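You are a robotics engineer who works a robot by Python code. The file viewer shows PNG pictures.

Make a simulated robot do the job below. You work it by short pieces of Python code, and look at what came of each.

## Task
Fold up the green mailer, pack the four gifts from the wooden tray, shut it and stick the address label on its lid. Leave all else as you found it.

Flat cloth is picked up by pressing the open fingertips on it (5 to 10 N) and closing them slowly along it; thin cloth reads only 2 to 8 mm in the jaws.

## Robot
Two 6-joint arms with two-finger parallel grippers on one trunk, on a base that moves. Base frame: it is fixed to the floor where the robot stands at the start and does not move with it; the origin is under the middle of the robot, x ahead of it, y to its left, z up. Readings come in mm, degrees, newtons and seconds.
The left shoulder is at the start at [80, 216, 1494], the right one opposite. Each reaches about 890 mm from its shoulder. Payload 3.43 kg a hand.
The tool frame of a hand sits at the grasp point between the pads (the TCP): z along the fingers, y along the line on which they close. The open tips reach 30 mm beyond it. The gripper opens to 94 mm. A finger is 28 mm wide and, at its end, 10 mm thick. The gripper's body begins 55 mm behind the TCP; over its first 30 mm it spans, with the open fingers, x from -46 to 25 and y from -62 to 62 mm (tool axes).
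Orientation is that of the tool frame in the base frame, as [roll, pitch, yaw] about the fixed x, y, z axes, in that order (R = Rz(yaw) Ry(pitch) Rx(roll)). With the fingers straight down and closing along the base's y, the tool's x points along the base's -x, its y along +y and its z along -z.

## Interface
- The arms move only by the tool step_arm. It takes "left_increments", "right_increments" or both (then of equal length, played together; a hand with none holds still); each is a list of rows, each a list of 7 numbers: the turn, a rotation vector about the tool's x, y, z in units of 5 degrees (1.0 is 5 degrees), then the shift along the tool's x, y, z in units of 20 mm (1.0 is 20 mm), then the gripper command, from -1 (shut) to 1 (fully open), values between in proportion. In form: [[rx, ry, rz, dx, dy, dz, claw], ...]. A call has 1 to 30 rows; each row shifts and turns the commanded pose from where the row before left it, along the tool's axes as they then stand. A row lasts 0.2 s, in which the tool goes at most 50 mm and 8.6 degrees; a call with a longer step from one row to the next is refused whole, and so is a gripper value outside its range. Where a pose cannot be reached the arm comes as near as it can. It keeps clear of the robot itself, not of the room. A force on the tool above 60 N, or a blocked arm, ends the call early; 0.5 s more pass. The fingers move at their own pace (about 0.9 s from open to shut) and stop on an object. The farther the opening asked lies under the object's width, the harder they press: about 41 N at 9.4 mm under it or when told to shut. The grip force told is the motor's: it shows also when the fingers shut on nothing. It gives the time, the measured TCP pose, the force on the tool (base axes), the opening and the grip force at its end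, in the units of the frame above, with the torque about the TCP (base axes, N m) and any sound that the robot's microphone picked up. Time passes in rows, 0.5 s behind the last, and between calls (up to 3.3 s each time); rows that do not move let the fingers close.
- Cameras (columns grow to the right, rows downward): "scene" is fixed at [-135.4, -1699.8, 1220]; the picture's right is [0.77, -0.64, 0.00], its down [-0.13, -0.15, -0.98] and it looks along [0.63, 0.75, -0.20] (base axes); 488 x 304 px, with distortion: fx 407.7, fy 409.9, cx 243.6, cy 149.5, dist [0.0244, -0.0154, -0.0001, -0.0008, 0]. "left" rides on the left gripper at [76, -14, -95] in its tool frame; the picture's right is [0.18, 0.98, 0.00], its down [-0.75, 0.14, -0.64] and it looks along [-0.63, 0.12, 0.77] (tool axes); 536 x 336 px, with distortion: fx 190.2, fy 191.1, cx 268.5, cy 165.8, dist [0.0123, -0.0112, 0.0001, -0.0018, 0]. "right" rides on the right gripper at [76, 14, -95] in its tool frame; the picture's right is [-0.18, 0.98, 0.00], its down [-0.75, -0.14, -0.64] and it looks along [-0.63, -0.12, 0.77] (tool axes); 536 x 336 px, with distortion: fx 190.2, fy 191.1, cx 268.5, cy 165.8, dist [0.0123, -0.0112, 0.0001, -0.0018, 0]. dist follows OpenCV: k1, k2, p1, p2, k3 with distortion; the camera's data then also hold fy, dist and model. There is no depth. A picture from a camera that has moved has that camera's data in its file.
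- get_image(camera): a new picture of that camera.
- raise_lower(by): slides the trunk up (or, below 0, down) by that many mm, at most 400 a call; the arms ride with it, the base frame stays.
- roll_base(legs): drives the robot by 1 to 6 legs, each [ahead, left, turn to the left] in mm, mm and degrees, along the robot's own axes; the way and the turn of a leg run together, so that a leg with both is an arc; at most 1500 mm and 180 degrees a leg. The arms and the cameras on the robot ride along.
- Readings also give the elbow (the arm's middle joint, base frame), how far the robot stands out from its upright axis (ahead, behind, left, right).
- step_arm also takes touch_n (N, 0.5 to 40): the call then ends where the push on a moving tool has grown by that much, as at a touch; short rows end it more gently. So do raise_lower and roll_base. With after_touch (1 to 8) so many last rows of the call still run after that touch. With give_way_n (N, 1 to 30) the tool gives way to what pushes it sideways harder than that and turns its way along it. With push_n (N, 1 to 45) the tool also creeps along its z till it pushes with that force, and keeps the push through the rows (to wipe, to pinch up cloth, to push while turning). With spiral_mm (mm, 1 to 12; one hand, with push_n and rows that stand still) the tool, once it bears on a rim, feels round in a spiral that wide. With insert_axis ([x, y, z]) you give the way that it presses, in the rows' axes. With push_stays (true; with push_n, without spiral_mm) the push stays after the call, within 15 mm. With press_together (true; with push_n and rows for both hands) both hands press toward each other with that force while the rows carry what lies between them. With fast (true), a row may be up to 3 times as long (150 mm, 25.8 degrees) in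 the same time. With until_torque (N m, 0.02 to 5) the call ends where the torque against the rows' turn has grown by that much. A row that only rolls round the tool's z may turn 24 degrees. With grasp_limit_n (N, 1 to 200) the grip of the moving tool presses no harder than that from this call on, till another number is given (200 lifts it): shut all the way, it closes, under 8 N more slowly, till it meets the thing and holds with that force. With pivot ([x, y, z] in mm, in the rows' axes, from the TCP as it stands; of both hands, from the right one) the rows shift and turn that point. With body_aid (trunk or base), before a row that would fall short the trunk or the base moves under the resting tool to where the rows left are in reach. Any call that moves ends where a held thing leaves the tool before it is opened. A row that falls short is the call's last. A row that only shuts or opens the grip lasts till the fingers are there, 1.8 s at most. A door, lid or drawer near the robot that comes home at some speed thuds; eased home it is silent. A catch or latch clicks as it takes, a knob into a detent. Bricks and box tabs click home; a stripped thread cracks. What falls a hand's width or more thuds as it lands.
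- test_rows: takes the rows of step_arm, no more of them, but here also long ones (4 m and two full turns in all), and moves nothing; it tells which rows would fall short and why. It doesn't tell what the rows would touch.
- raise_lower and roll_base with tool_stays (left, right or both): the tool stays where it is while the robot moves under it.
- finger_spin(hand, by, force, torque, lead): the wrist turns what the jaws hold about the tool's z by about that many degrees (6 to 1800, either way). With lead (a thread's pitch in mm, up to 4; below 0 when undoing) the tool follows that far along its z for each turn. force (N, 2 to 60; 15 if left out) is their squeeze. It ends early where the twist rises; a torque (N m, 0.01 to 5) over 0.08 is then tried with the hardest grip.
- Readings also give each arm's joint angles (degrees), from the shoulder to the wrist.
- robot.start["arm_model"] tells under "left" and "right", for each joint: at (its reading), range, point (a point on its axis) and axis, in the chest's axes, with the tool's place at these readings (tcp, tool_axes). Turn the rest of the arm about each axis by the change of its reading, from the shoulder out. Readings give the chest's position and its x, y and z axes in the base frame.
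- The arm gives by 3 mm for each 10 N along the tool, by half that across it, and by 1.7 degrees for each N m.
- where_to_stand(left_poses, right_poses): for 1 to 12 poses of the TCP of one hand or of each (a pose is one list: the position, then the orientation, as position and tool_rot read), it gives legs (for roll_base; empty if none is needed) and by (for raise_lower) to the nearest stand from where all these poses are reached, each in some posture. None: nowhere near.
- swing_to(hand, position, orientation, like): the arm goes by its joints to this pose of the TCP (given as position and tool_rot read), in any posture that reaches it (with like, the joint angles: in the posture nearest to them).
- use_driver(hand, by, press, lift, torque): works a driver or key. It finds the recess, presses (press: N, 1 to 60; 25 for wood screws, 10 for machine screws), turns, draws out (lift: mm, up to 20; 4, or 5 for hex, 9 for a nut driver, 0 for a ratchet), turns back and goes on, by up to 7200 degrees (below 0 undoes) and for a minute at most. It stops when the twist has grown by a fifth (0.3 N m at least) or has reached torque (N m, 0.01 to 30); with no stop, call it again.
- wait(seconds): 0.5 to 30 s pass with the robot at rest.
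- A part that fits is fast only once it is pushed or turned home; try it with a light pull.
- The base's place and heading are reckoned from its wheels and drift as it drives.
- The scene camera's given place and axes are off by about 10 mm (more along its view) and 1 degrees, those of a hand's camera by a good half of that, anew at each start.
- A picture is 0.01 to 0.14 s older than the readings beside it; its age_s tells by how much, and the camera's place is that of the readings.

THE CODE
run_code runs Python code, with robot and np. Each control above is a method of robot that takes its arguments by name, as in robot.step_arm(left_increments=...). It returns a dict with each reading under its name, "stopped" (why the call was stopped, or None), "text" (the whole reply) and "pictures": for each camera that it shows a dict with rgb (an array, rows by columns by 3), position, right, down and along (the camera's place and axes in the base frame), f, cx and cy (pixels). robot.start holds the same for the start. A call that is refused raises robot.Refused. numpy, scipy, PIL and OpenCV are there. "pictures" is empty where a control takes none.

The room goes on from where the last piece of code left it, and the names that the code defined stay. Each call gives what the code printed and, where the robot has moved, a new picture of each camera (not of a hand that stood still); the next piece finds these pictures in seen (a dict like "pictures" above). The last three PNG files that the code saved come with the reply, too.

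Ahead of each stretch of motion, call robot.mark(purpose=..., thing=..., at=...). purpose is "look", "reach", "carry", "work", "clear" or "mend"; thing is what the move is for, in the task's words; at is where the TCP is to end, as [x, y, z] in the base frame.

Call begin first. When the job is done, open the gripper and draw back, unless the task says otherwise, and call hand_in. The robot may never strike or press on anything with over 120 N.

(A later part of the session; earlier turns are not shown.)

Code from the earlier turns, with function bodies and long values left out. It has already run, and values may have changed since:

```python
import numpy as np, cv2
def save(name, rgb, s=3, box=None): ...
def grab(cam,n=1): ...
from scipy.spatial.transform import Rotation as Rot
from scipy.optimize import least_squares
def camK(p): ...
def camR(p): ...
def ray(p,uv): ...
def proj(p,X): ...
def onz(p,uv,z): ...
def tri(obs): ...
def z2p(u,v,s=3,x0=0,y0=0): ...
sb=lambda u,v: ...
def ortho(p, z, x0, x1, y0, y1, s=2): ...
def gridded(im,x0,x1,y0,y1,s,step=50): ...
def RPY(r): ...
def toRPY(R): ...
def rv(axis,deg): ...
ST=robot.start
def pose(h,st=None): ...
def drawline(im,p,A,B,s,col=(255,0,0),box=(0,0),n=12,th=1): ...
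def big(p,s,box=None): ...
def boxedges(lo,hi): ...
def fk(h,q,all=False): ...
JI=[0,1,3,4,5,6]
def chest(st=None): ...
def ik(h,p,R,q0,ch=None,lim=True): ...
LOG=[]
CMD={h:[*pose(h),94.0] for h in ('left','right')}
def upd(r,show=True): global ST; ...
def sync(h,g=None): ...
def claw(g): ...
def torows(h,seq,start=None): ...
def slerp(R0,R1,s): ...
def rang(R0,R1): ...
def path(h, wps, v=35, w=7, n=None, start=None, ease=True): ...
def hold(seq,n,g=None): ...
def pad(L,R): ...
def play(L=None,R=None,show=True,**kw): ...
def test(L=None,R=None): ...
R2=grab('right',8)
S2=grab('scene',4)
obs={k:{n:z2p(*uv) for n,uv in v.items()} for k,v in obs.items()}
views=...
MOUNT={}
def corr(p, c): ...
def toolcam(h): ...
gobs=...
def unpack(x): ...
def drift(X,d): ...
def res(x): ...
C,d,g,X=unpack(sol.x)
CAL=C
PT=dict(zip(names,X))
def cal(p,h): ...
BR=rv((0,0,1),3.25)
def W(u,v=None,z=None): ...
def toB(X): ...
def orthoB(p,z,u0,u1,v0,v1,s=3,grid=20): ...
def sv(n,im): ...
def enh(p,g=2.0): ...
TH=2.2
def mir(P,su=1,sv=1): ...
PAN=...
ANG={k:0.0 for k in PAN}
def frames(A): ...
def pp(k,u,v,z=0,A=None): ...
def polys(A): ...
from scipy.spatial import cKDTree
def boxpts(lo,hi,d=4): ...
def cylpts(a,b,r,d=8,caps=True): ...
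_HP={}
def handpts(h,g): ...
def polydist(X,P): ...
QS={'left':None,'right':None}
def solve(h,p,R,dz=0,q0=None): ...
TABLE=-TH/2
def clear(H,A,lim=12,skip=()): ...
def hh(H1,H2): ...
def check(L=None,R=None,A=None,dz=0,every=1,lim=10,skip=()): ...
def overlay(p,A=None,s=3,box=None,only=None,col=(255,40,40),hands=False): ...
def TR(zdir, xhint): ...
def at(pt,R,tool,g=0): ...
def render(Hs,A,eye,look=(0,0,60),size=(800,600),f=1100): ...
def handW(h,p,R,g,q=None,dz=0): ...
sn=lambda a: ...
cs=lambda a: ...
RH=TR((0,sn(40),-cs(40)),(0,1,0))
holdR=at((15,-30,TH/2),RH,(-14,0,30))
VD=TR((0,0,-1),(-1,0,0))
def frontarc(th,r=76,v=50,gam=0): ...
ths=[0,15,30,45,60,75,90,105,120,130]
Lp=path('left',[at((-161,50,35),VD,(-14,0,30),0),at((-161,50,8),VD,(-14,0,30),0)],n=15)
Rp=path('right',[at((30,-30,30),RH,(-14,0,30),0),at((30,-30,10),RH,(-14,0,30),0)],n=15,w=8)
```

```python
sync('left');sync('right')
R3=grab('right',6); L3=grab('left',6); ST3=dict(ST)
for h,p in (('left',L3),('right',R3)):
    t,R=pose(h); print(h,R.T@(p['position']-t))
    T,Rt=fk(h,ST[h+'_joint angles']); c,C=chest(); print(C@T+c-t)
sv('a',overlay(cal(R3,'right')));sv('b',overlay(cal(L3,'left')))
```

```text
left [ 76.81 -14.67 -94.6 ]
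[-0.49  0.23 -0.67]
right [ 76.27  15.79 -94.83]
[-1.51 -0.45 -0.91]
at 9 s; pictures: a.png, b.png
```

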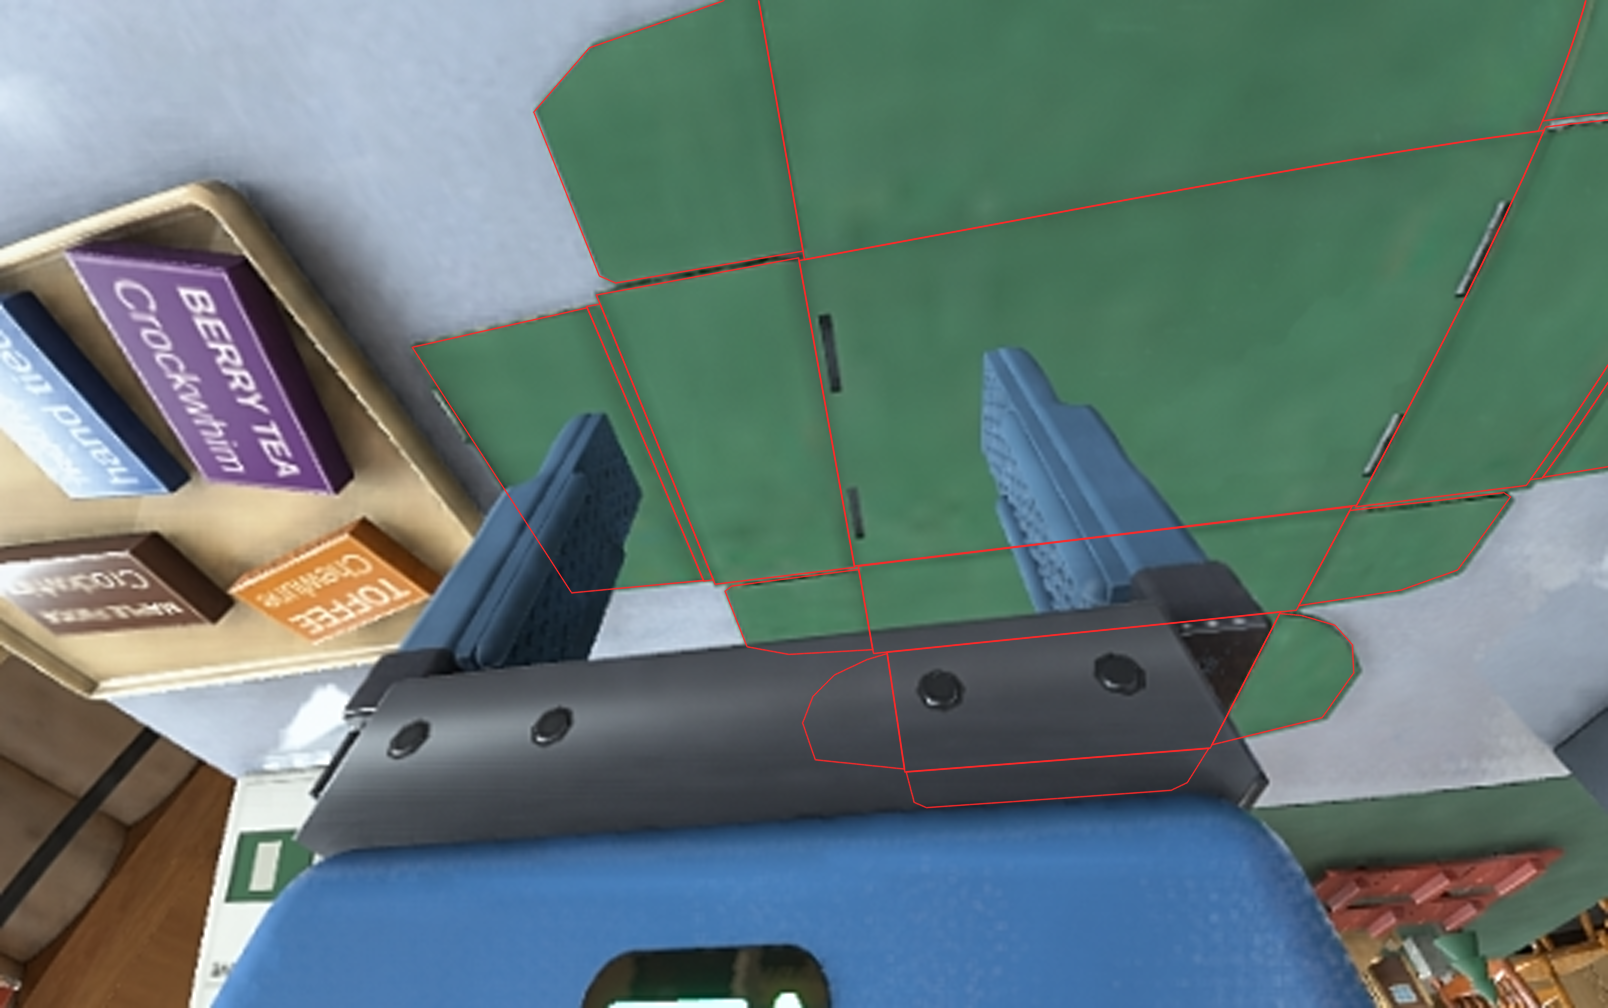

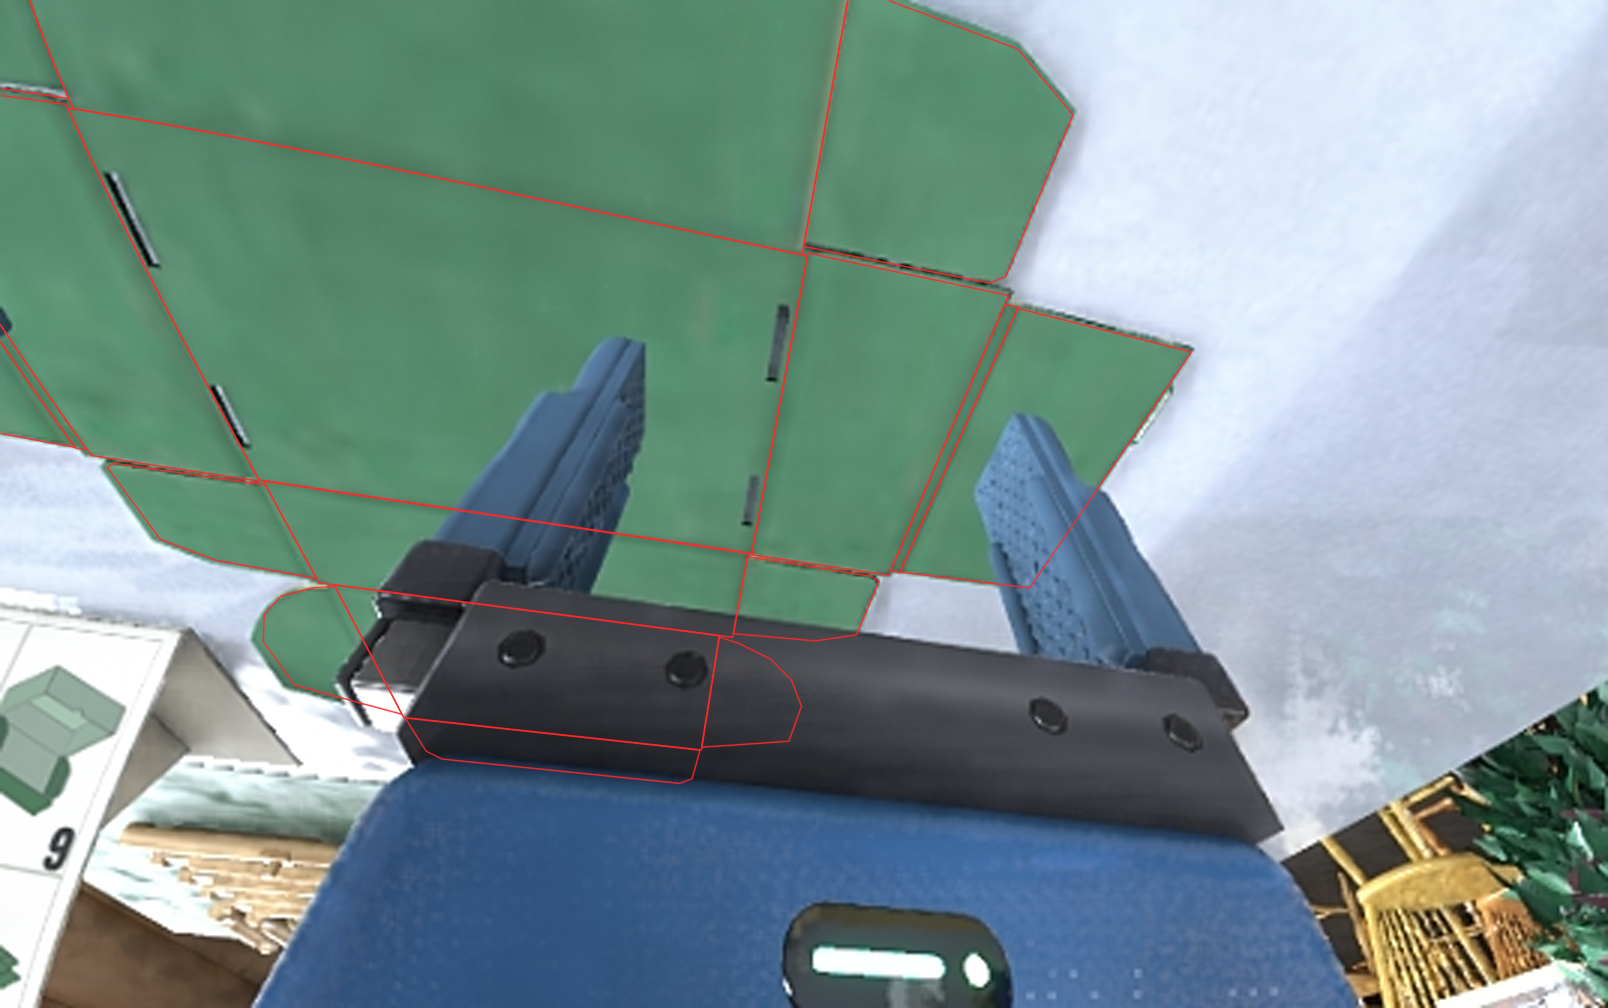

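```python
Lp=path('left',[at((-162,50,35),VD,(-14,0,30),0),at((-162,50,8),VD,(-14,0,30),0)],n=14)
Rp=path('right',[at((30,-30,30),RH,(-14,0,30),0),at((30,-30,10),RH,(-14,0,30),0)],n=14,w=8)
play(Lp,Rp)
def look(n=3,A=None,s=3,sc=True,name='v'):
    global VL,VR,VS
    VL=cal(grab('left',n),'left');VR=cal(grab('right',n),'right');VS=cal(grab('scene',2),'scene')
    sv('vl',overlay(VL,A,s));sv('vr',overlay(VR,A,s))
    if sc: sv('vs',overlay(VS,A,6,(60,70,310,250)))
look()
```

```text
t 11.9 stopped: None | left joints allow a turn about the tool's z of: [200.0, -130.0] / right joints allow a turn about the tool's z of: [80.0, -260.0] | chest z 1412.4
  left [377.4, -502.7, 834.8] [179.9, 0.1, -176.8] F [-0.2, 0.3, -0.1] T [0.0, 0.03, 0.01] open 0.0 32.1 q [-36.3, -11.1, 0.0, 106.0, -0.1, -94.8, 36.4]
  right [588.3, -580.8, 840.2] [-180.0, -40.2, 93.3] F [-1.0, 0.5, 0.3] T [-0.05, -0.02, -0.04] open 0.0 31.5 q [-5.2, 14.8, 0.0, 68.3, 40.5, -81.5, 89.4]
    left meas-cmd [-0.8  1.9 -1.4] 0.15
    right meas-cmd [-0.6  0.5  0. ] 0.21
at 12 s; pictures: scene, right, left, vl.png, vr.png, vs.png
```

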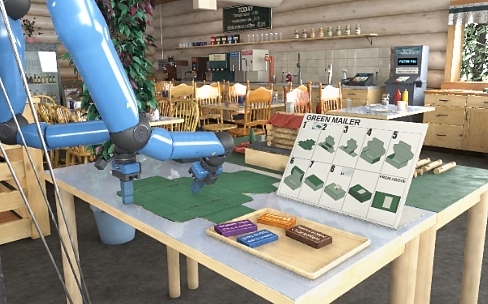

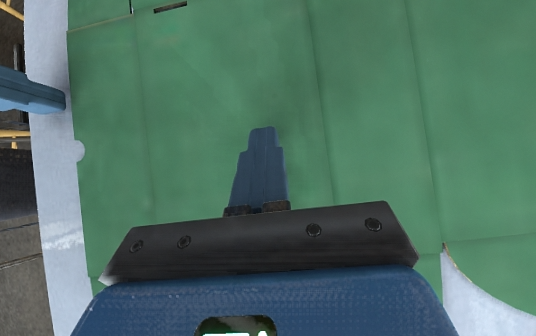

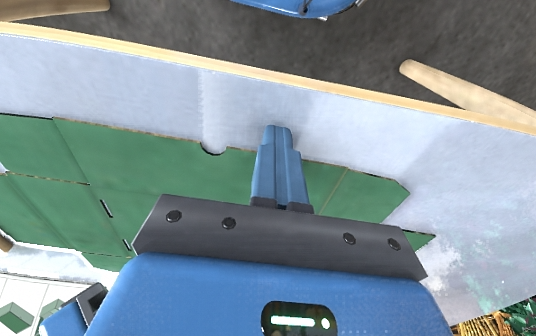

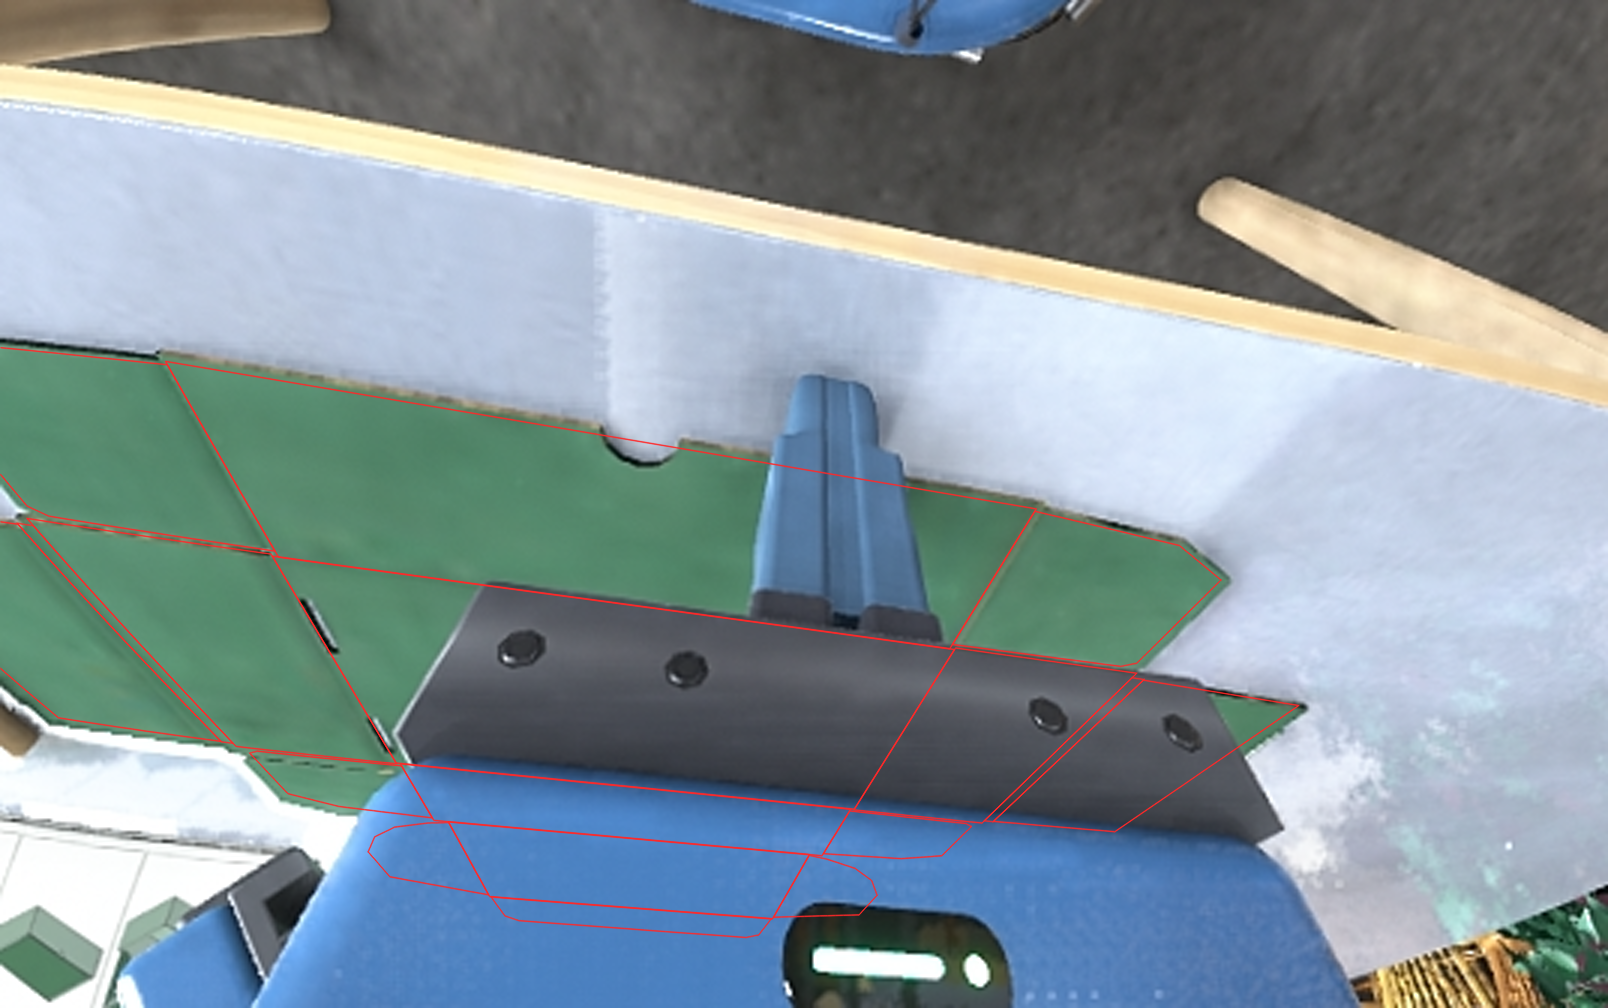

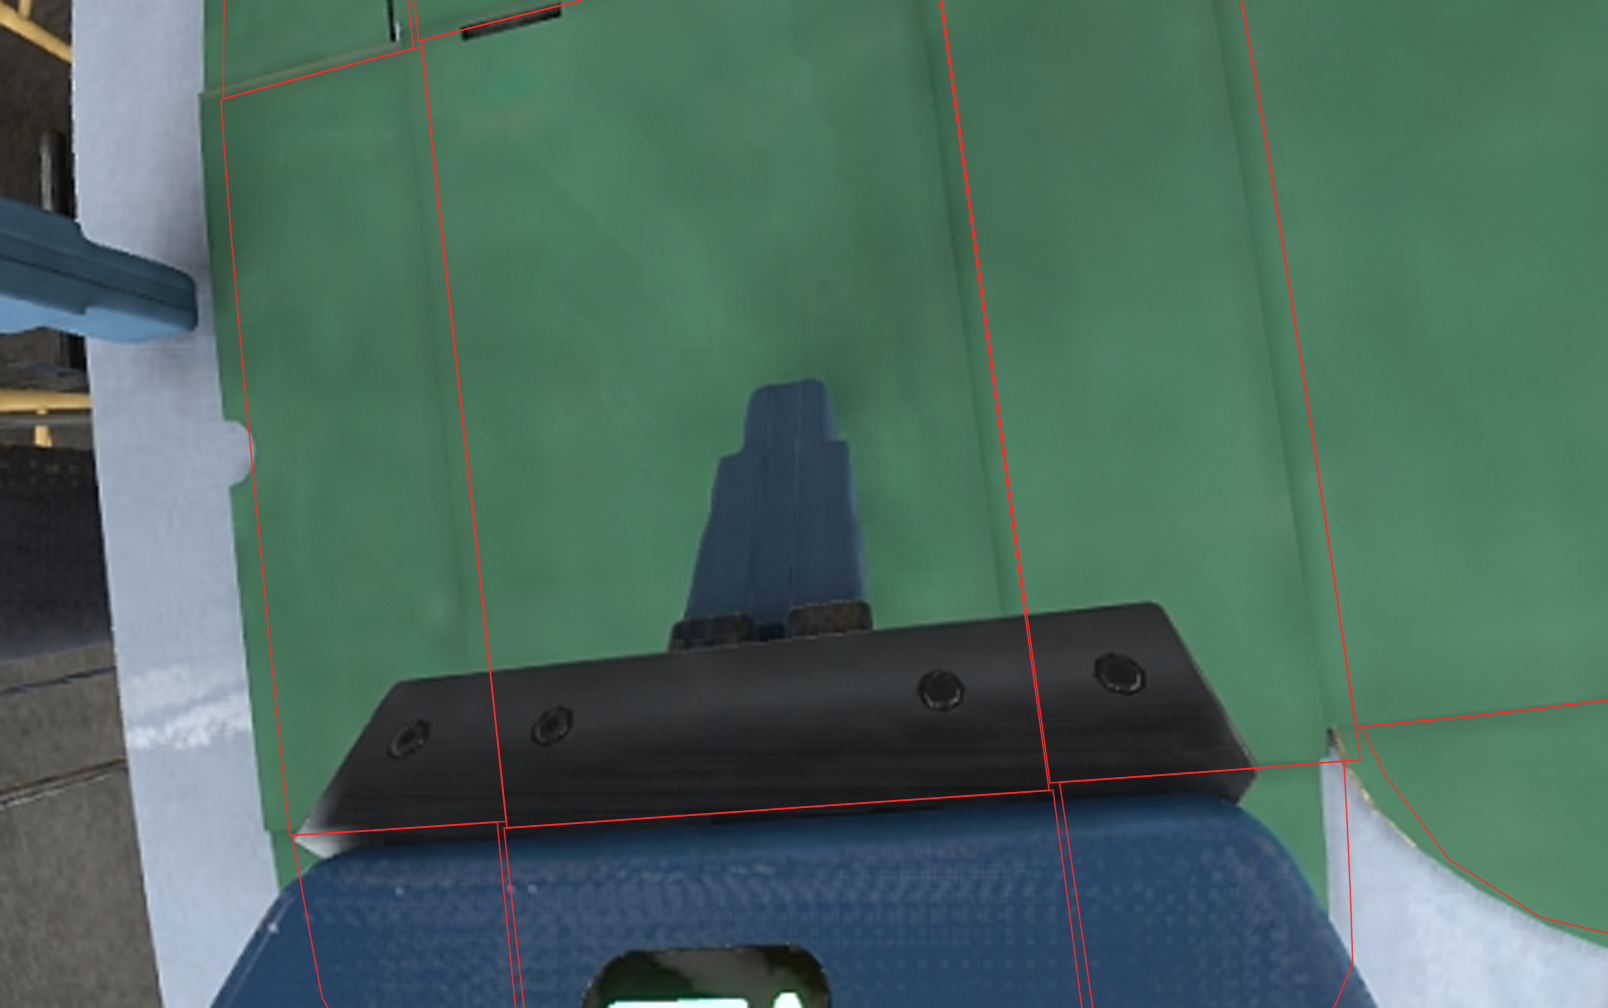

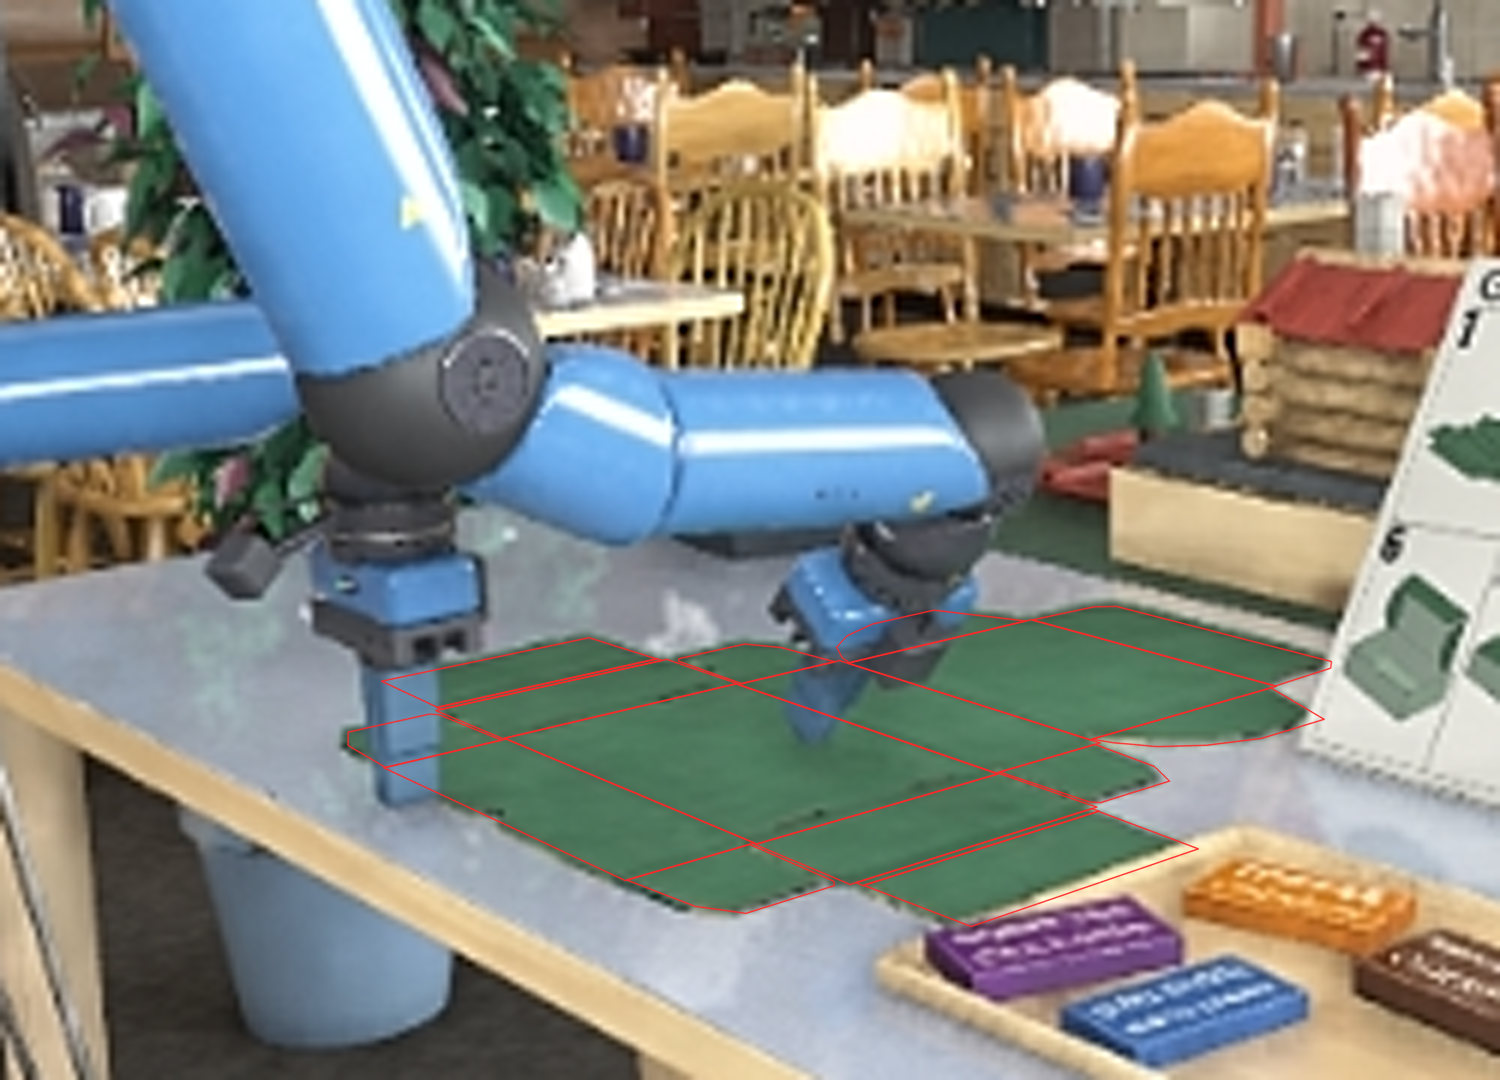

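```python
R4=grab('right',4);L4=grab('left',4);ST4=dict(ST)
new={'L4':{'nR':(601,428),'nL':(680,440),'FRh':(160,354),'FLh':(1044,504),'FL1':(1186,540),'FL2':(1231,579),'LIf':(1307,707),'rf0':(303,599),'rf1':(335,652),'sFR':(273,552)},
'R4':{'FLh':(199,94),'nL':(223,420),'nR':(230,487),'FRh':(265,828),'lf0':(462,34),'lf1':(561,11),'sFL':(395,42),'dR0':(1330,730)},
'R3':{'FR2':(534,111),'FR1':(591,46),'sFR':(801,255),'RIf':(412,346),'rf0':(825,315),'rf1':(836,391),'rb0':(852,488),'rb1':(860,537),'lf0':(1504,202),'lf1':(1460,295),'lb0':(1399,414),'lb1':(1368,474)},
'L3':{'rf0':(111,173),'rf1':(154,266),'rb0':(214,386),'rb1':(246,446),'lf0':(783,306),'lf1':(772,380),'lb0':(753,477),'lb1':(747,524),'FL1':(1018,43),'FL2':(1074,110),'LIf':(1193,349),'sFL':(805,245)}}
for k,v in new.items(): obs[k]={n:z2p(*uv) for n,uv in v.items()}
obs['L2']['dR0']=z2p(398,498); obs['R2']['dR0']=z2p(868,563); obs['L2'].pop('RIb',None)
views.update({'L4':(L4,'left',ST4,1),'R4':(R4,'right',ST4,1),'L3':(L3,'left',ST3,1),'R3':(R3,'right',ST3,1)})
offs={'left':[],'right':[]}
for k,(p,h,st,f) in views.items():
    if st is None: continue
    t,R=pose(h,st); o=R.T@(p['position']-t); offs[h].append(o)
    T,Rt=fk(h,st[h+'_joint angles']); c,C=chest(st)
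    print(k,o,np.degrees(Rot.from_matrix((camR(p)@R)@MOUNT[h][1].T).as_rotvec()),'fk-t',C@T+c-t)
for h in offs: MOUNT[h]=(np.mean(offs[h],0),MOUNT[h][1]); print(h,MOUNT[h][0])
def best(p,h,st):
    t,R=pose(h,st); q=dict(p); q['position']=(p['position']+t+R@MOUNT[h][0])/2; return q
names=sorted({n for v in obs.values() for n in v}); vk=[k for k in views if k!='S0']
X0=[PT[n] if n in PT else [onz(views[k][0],obs[k][n],799)[0] for k in obs if n in obs[k]][0] for n in names]
gobs2={'right':[(752,388),(824,380)],'left':[(800,377),(870,386)]}
def res(x,show=False):
    nv=len(vk)*6; dv=x[-nv:].reshape(-1,6); C,d,g,X=unpack(x[:-nv]); r=[]
    for k,o in obs.items():
        p,h,st,f=views[k]
        q=corr(corr(best(p,h,st),C[h]),dv[vk.index(k)]) if st else corr(p,C[h]); idx=[names.index(n) for n in o]
        Y=X[idx] if f else drift(X[idx],d)
        e=proj(q,Y)-np.array(list(o.values())); r.append((e/0.5).ravel())
        if show: print(k,round(float(np.sqrt((e**2).mean())),2),dv[vk.index(k)] if st else '')
    G=np.array([[g[0],-g[2],g[1]],[g[0],-g[3],g[1]],[g[0],g[3],g[1]],[g[0],g[2],g[1]],[g[4],-47,g[5]],[-g[4],-47,g[5]],[g[4],47,g[5]],[-g[4],47,g[5]]])
    for h in ('left','right'):
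        r.append(((proj(corr(toolcam(h),C[h]),G)-np.array([z2p(*u) for u in gobs[h]]))/0.5).ravel())
        r.append(C[h]/np.array([4,4,4,.6,.6,.6]))
    r.append(C['scene']/np.array([8,8,15,1,1,1])); r.append(d/np.array([8,8,.5])); r.append((g[4:]-[13.7,30])/0.5)
    zs=X[[i for i,n in enumerate(names) if n!='tc'],2]; r.append((zs-np.mean(zs))/0.5)
    r.append((dv/np.array([.7,.7,.7,.1,.1,.1])).ravel())
    return np.concatenate(r)
x0=np.r_[CAL['left'],CAL['right'],CAL['scene'],d,g,np.ravel(X0),np.zeros(len(vk)*6)]
sol=least_squares(res,x0,loss='soft_l1'); res(sol.x,True); C,d,g,X=unpack(sol.x[:-len(vk)*6]); print(C,d,g)
CAL=C; PT=dict(zip(names,X))
for n in names: print(n,toB(PT[n]),end='; ')
```

```text
R0 [ 77.5  16.5 -93.7] [0. 0. 0.] fk-t [-1.91  0.22 -0.1 ]
L0 [ 74.4 -13.5 -95.6] [0. 0. 0.] fk-t [-0.34  0.31  0.18]
R1 [ 77.33  15.6  -95.03] [ 0.02 -0.02  0.06] fk-t [-0.34  0.12  0.52]
R2 [ 75.14  14.46 -94.76] [-0.1   0.14 -0.06] fk-t [ 0.05 -0.7  -0.46]
L2 [ 75.07 -16.03 -92.87] [-0.01  0.01  0.1 ] fk-t [-0.73 -0.65 -1.32]
L4 [ 76.3  -14.99 -96.06] [ 0.13 -0.08  0.16] fk-t [ 0.2  -0.52  0.29]
R4 [ 76.82  13.67 -95.07] [ 0.    0.09 -0.03] fk-t [-0.3  -1.05 -0.18]
L3 [ 76.81 -14.67 -94.6 ] [ 0.12 -0.03  0.1 ] fk-t [-0.49  0.23 -0.67]
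R3 [ 76.27  15.79 -94.83] [-0.09  0.05 -0.16] fk-t [-1.51 -0.45 -0.91]
left [ 75.64 -14.8  -94.78]
right [ 76.61  15.2  -94.68]
R2 0.46 [ 0.12 -0.17  0.26 -0.    0.02 -0.01]
L2 0.26 [ 0.1  -0.03 -0.1   0.    0.04 -0.03]
R1 0.28 [-0.36  0.06 -0.32  0.02 -0.03 -0.04]
R0 0.51 [ 0.31  0.3  -0.14 -0.03  0.02  0.02]
L0 0.43 [-0.03  0.11 -0.09 -0.05 -0.02 -0.01]
S0 0.22 
L4 0.38 [-0.35 -0.22 -0.03  0.04 -0.01  0.05]
R4 0.34 [ 2.37  0.71 -0.28 -0.02  0.09 -0.01]
R3 0.17 [ 0.21 -0.68  0.12  0.03 -0.02  0.02]
L3 0.22 [ 0.81 -0.14  0.02  0.03  0.01  0.03]
{'left': array([-2.89, -1.23, -5.56,  0.08, -0.37, -1.13]), 'right': array([ 1.89,  0.26, -1.12,  1.07, -0.01, -0.8 ]), 'scene': array([-3.65, -1.27, 11.17,  0.13, -0.13,  0.64])} [-1.27  2.85 -0.3 ] [ 22.84 -61.91  39.15  21.49  13.37  29.87]
BL0 [ 82.75 199.96  -0.87]; BL1 [136.24 201.58   0.57]; BR0 [  82.01 -194.37    0.59]; BR1 [ 136.23 -197.11    0.81]; FL1 [-153.4   177.08    0.1 ]; FL2 [-140.84  201.79    0.72]; FLh [-158.54  124.59    0.71]; FR1 [-153.2  -172.21    0.73]; FR2 [-141.25 -196.25    0.59]; FRh [-158.25 -120.63    0.62]; LIb [ 71.75 287.07   1.15]; LIf [-76.18 287.47   0.56]; RIf [ -76.63 -281.72    0.64]; dL0 [156.62 120.67   0.99]; dL1 [281.75 183.44   0.59]; dR0 [ 157.77 -114.25    0.56]; lb0 [ 24.61 121.15   0.85]; lb1 [ 57.54 121.66   0.67]; lf0 [-60.81 121.42   0.89]; lf1 [-27.66 121.72   0.61]; nL [-159.29   13.24    0.67]; nR [-158.83   -8.79    0.7 ]; rb0 [  24.42 -117.29    0.73]; rb1 [  56.97 -117.03    0.73]; rf0 [ -61.04 -117.15    0.81]; rf1 [ -28.08 -117.14    1.03]; sBL [ 80.88 125.01   0.79]; sBR [  80.55 -122.07    0.62]; sFL [-84.22 125.23   0.64]; sFR [ -84.   -121.41    0.28]; tL [378.52 106.08   0.47]; tc [-204.63 -665.04   -2.84];
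at 12 s; pictures: none, as the robot has not moved
```

```python
BO=W(-1.7,2.2,-0.4)
def cal(p,h,st=None): return corr(best(p,h,st or ST) if h!='scene' else p,CAL[h])
PAN['F']=('floor',(-80.5,0),(0,1,0),[(-80.5,-122.5),(-157,-122.5),(-157,122.5),(-80.5,122.5)])
def shift(h,d,n,g=None,still=0):
    p,R,g0=CMD[h]; s=[(p+BR@np.array(d,float)*(i+1)/n,R,g0 if g is None else g) for i in range(n)]
    return hold(s,still)
def tip(h,tool=(0,0,30),meas=True):
    p,R=pose(h) if meas else CMD[h][:2]; return toB(p+R@np.array(tool,float))
def FB(h): return np.array(ST[h+'_force'])@BR
robot.mark(purpose='work',thing='green mailer',at=(CMD['left'][0]-[0,0,10]).round().tolist())
print(tip('left',(-14,0,30),False),tip('right',(-14,0,30),False))
play(shift('left',(0,0,-9.3),4,still=3),shift('right',(0,0,-12.5),4,still=3))
print(tip('left',(-14,0,30)),tip('right',(-14,0,30)),FB('left'),FB('right'))
print(LOG[-1])
```

```text
[-160.3   47.8    8.4] [ 31.7 -32.2  10.4]
t 13.4 stopped: None | left joints allow a turn about the tool's z of: [200.0, -130.0] / right joints allow a turn about the tool's z of: [80.0, -260.0] | chest z 1412.5
  left [378.0, -503.9, 829.9] [179.9, 0.3, -176.9] F [2.3, 3.3, 10.0] T [0.03, 0.05, -0.04] open 0.0 32.2 q [-36.4, -10.8, 0.0, 104.6, -0.2, -93.8, 36.5]
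  right [587.4, -580.8, 834.6] [179.6, -40.6, 93.5] F [-3.3, 0.3, 16.3] T [0.15, 0.15, 0.05] open 0.0 32.2 q [-5.0, 15.3, 0.0, 66.0, 41.1, -80.3, 87.8]
    left meas-cmd [-0.2  0.7  3. ] 0.35
    right meas-cmd [-1.5  0.5  6.9] 0.67
[-160.35   48.49    2.17] [ 30.36 -31.28   4.91] [ 2.48  3.16 10.  ] [-3.28  0.49 16.3 ]
time_s: 13.4
left_position: [378.0, -503.9, 829.9]
left_tool_rot: [179.9, 0.3, -176.9]
left_force: [2.3, 3.3, 10.0]
left_mean force: [2.15, 2.61, 10.21]
left_wrist_torque: [0.03, 0.05, -0.04]
left_opening: 0.0
left_grasp_force: 32.2
left_joint angles: [-36.4, -10.8, 0.0, 104.6, -0.2, -93.8, 36.5]
left_elbow: [113.0, -329.2, 1050.8]
right_position: [587.4, -580.8, 834.6]
right_tool_rot: [179.6, -40.6, 93.5]
right_force: [-3.3, 0.3, 16.3]
right_mean force: [-3.16, -0.1, 17.05]
right_wrist_torque: [0.15, 0.15, 0.05]
right_opening: 0.0
right_grasp_force: 32.2
right_joint angles: [-5.0, 15.3, 0.0, 66.0, 41.1, -80.3, 87.8]
right_elbow: [293.9, -757.6, 1073.6]
left joints allow a turn about the tool's z of: [200.0, -130.0]
right joints allow a turn about the tool's z of: [80.0, -260.0]
trunk travel left (down, up): [-745.0, 95.0]
robot x, y, heading: [71.6, -566.4, 3.0]
stands out: [565.0, 345.0, 344.0, 342.0]
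chest position: [67.1, -565.7, 1412.5]
chest axes: [[0.9985, 0.0545, 0.0022], [-0.0545, 0.9985, -0.0003], [-0.0022, 0.0002, 1.0]]
at 13 s; pictures: scene, right, left
```

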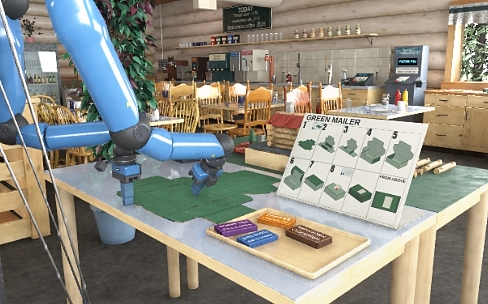

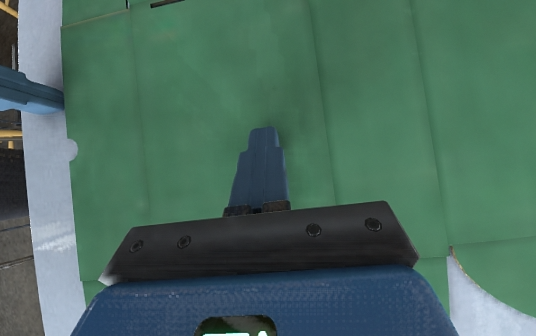

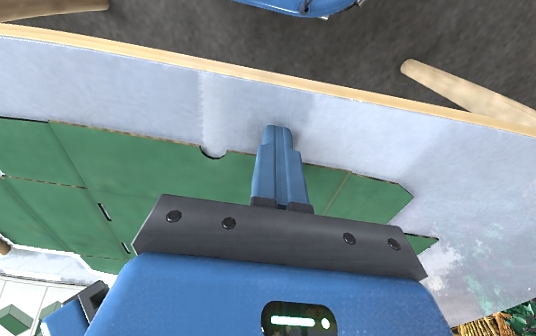

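```python
def FM(h): return np.array(ST[h+'_mean force'])@BR
s=shift('left',(0,0,2.9),2); p,R,g=s[-1]
s+= [(p+BR@np.array([d,0,0]),R,g) for d in (1.5,3,4,4.5)]
play(hold(s,3))
print(tip('left',(-14,0,30)),tip('left',(-14,0,30),False),FM('left'),FM('right'))
```

```text
t 15.3 stopped: None | left joints allow a turn about the tool's z of: [200.0, -130.0] | chest z 1412.4
  left [380.2, -503.3, 830.2] [179.9, 0.0, -176.8] F [-1.9, 1.1, 2.1] T [-0.02, 0.08, -0.01] open 0.0 31.5 q [-35.9, -10.3, 0.0, 104.2, 0.0, -94.0, 36.0]
  right [587.4, -580.8, 834.6] [179.6, -40.6, 93.5] F [-3.4, -0.6, 15.8] T [0.16, 0.1, 0.02] open 0.0 31.9 q [-5.0, 15.3, 0.0, 66.1, 41.1, -80.3, 87.8]
    left meas-cmd [-2.5  1.   0.4] 0.11
[-158.28   48.99    2.4 ] [-155.8   47.8    2. ] [-2.95  0.66  1.88] [-3.12  0.12 15.85]
at 15 s; pictures: scene
```

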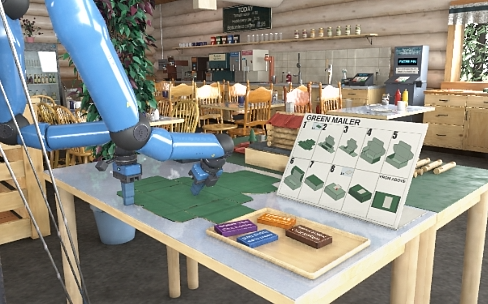

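```python
_res=res
def res2(x):
    nv=len(vk)*6; C,d,g,X=unpack(x[:-nv]); return np.r_[_res(x),(np.mean(X[[i for i,n in enumerate(names) if n!='tc'],2])-802.3)/0.3*np.ones(9)/3]
sol=least_squares(res2,sol.x,loss='soft_l1'); _res(sol.x,True); C,d,g,X=unpack(sol.x[:-len(vk)*6]); print(C,d,g)
CAL=C; PT=dict(zip(names,X))
BO[2]=800+TH/2
for n in names: print(n,toB(PT[n]),end='; ')
VR=cal(grab('right',6),'right');VL=cal(grab('left',6),'left')
sv('a',overlay(VR,s=10,box=(10,50,130,170)));sv('b',overlay(VL,s=8,box=(180,100,360,200)))
```

```text
R2 0.46 [ 0.04 -0.16  0.19 -0.    0.02 -0.  ]
L2 0.26 [-0.08 -0.07 -0.11  0.01  0.03 -0.04]
R1 0.29 [-0.64  0.17 -0.4   0.01 -0.06 -0.05]
R0 0.52 [ 0.79  0.32 -0.11 -0.04  0.05  0.02]
L0 0.46 [-0.11  0.05 -0.18 -0.03 -0.04 -0.01]
S0 0.22 
L4 0.39 [-0.51  0.14 -0.26  0.01  0.    0.05]
R4 0.35 [ 1.33 -0.   -0.86  0.01  0.06  0.01]
R3 0.17 [ 0.15 -0.58 -0.08  0.03 -0.02  0.03]
L3 0.21 [ 0.54 -0.09 -0.14  0.03  0.01  0.02]
{'left': array([-2.78,  0.07, -7.55,  0.08, -0.43, -1.11]), 'right': array([ 1.89,  1.59, -3.11,  1.1 , -0.01, -0.77]), 'scene': array([-5.42, -3.23, 14.24,  0.16, -0.13,  0.65])} [-1.64  3.7  -0.28] [ 23.   -64.21  39.23  21.53  13.41  27.99]
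BL0 [ 83.55 196.89  -0.43]; BL1 [137.   198.57   0.91]; BR0 [  82.58 -196.41    0.96]; BR1 [ 136.67 -199.18    1.19]; FL1 [-151.9   174.29    0.39]; FL2 [-139.37  198.91    1.02]; FLh [-157.13  121.9     1.06]; FR1 [-151.89 -174.14    1.09]; FR2 [-139.99 -198.13    0.93]; FRh [-156.93 -122.74    0.91]; LIb [ 72.76 283.99   1.46]; LIf [-74.82 284.28   0.88]; RIf [ -75.62 -283.33    0.99]; dL0 [157.21 117.8    1.35]; dL1 [282.08 180.38   0.97]; dR0 [ 158.07 -116.59    0.93]; lb0 [ 25.57 118.37   1.17]; lb1 [ 58.39 118.83   1.01]; lf0 [-59.62 118.69   1.2 ]; lf1 [-26.55 118.97   0.92]; nL [-157.95   10.83    0.98]; nR [-157.48  -11.15    1.02]; rb0 [  25.21 -119.47    1.09]; rb1 [  57.66 -119.24    1.09]; rf0 [ -60.01 -119.3     1.16]; rf1 [ -27.14 -119.29    1.39]; sBL [ 81.68 122.19   1.13]; sBR [  81.19 -124.25    0.98]; sFL [-82.97 122.53   0.97]; sFR [ -82.91 -123.53    0.64]; tL [378.46 103.06   0.85]; tc [-203.34 -665.61   -2.76];
at 15 s; pictures: a.png, b.png
```

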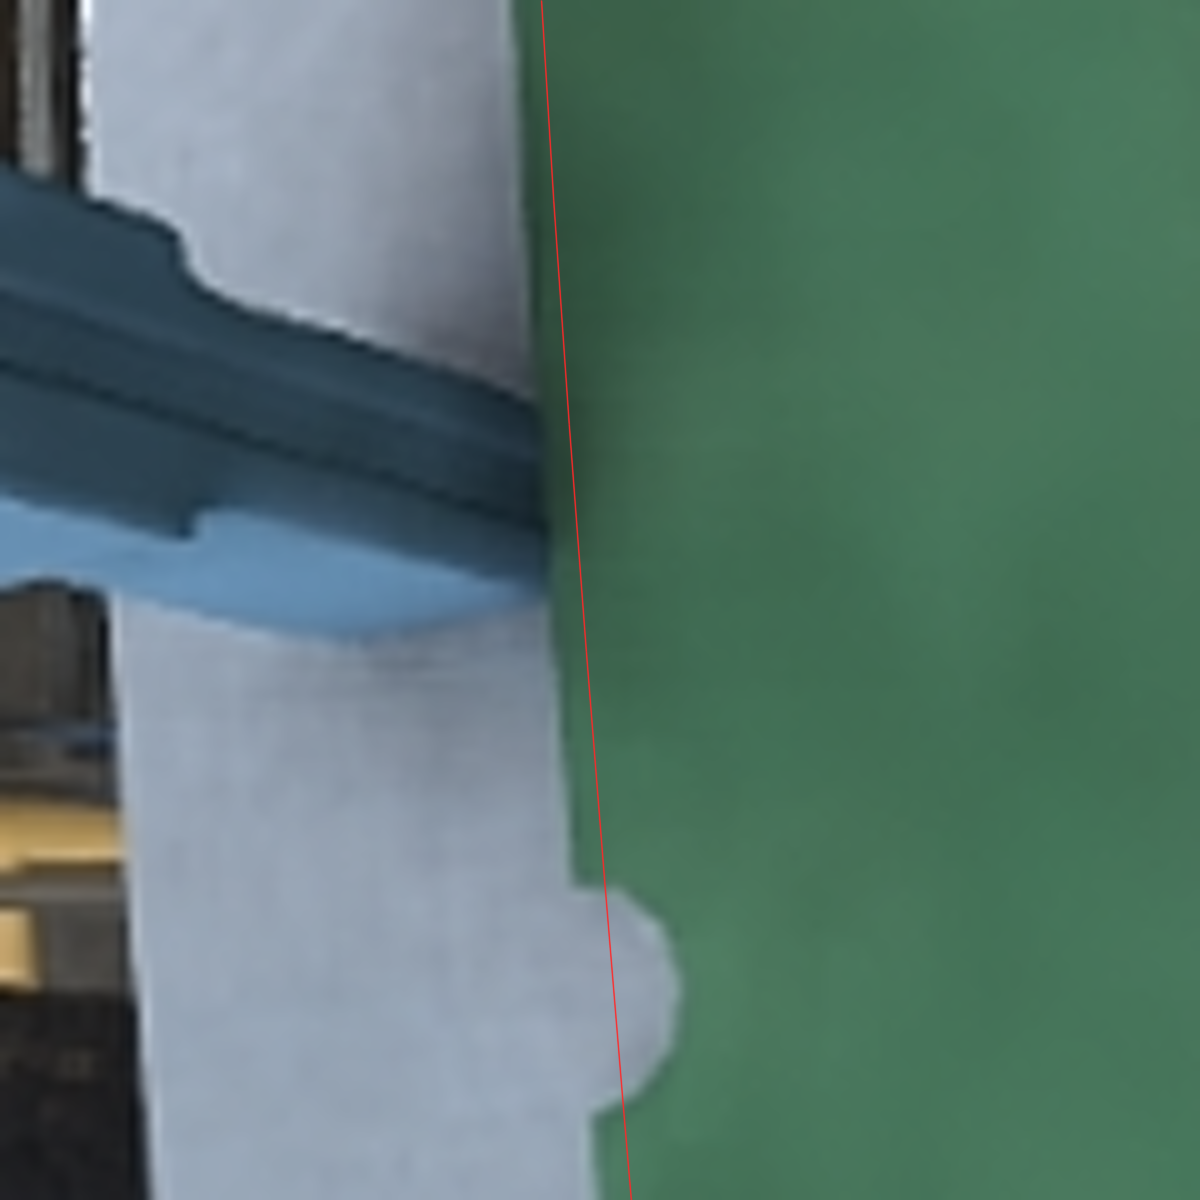

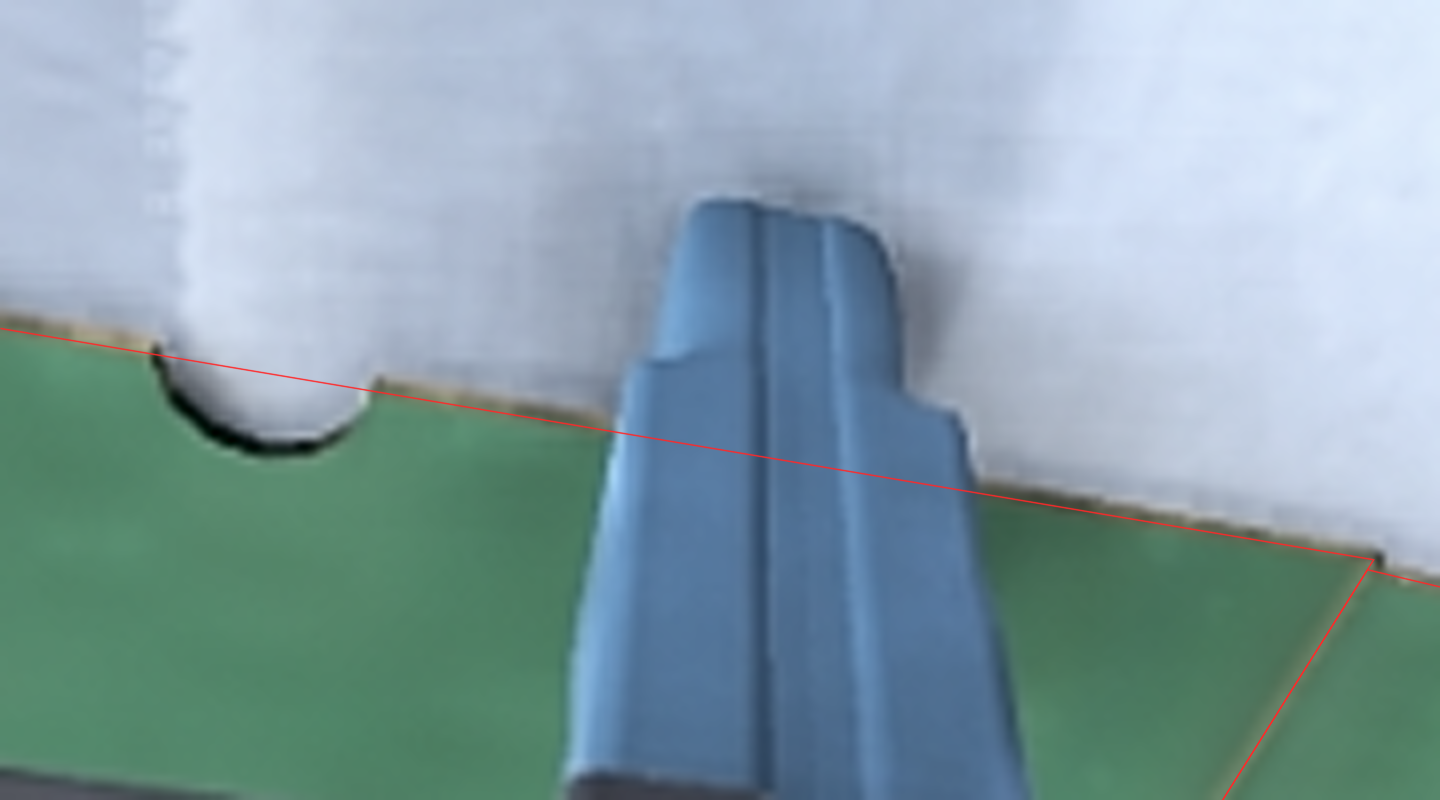

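```python
def arc(h,c,ax,angs,tool=(0,0,30),rot=0.0,dr=None,start=None,g=None):
    # the tool point goes round the axis ax through c (box frame); the tool turns by rot times the angle
    p,R,g0=start or CMD[h]; x=toB(p+R@np.array(tool,float)); c=np.array(c,float); ax=np.array(ax,float); out=[]
    for i,a in enumerate(angs):
        d=x-c; par=ax*(d@ax); rad=d-par
        if dr is not None: rad=rad*(1+(dr[i] if np.ndim(dr) else dr)/np.linalg.norm(rad))
        Q=BR@rv(ax,(rot[i] if np.ndim(rot) else a*rot))@BR.T@R
        out.append((W(c+par+rv(ax,a)@rad)-Q@np.array(tool,float),Q,g0 if g is None else g))
    return out
LEAD=(-14,0,30)
s=shift('left',(1.4,0,0),1)
A0=s[-1]
s+=arc('left',(-81.5,0,0),(0,1,0),[2,6,12,19,26,33,40,45],LEAD,start=A0)
robot.mark(purpose='work',thing='green mailer',at=s[-1][0].round().tolist())
play(hold(s,3))
print(tip('left',LEAD),tip('left',LEAD,False),FM('left'),FM('right'))
look(A={**ANG,'F':45})
```

```text
t 18.4 stopped: None | left joints allow a turn about the tool's z of: [200.0, -130.0] | chest z 1413.0
  left [404.8, -501.7, 881.8] [179.9, 0.1, -176.8] F [-0.4, -1.1, -0.7] T [0.01, -0.02, 0.01] open 0.0 31.6 q [-33.4, -7.1, 0.0, 110.4, -0.1, -103.3, 33.5]
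  right [587.8, -582.4, 834.2] [179.4, -40.6, 93.8] F [-1.2, -0.8, 16.6] T [0.16, 0.04, 0.01] open 0.0 31.9 q [-4.9, 15.3, 0.0, 66.2, 41.1, -80.2, 87.8]
    left meas-cmd [0.3 1.4 0.1] 0.15
[-133.58   49.19   50.72] [-133.97   47.8    50.63] [ 0.13  0.31 -0.24] [-1.09  0.33 15.98]
at 18 s; pictures: scene, left, vl.png, vr.png, vs.png
```

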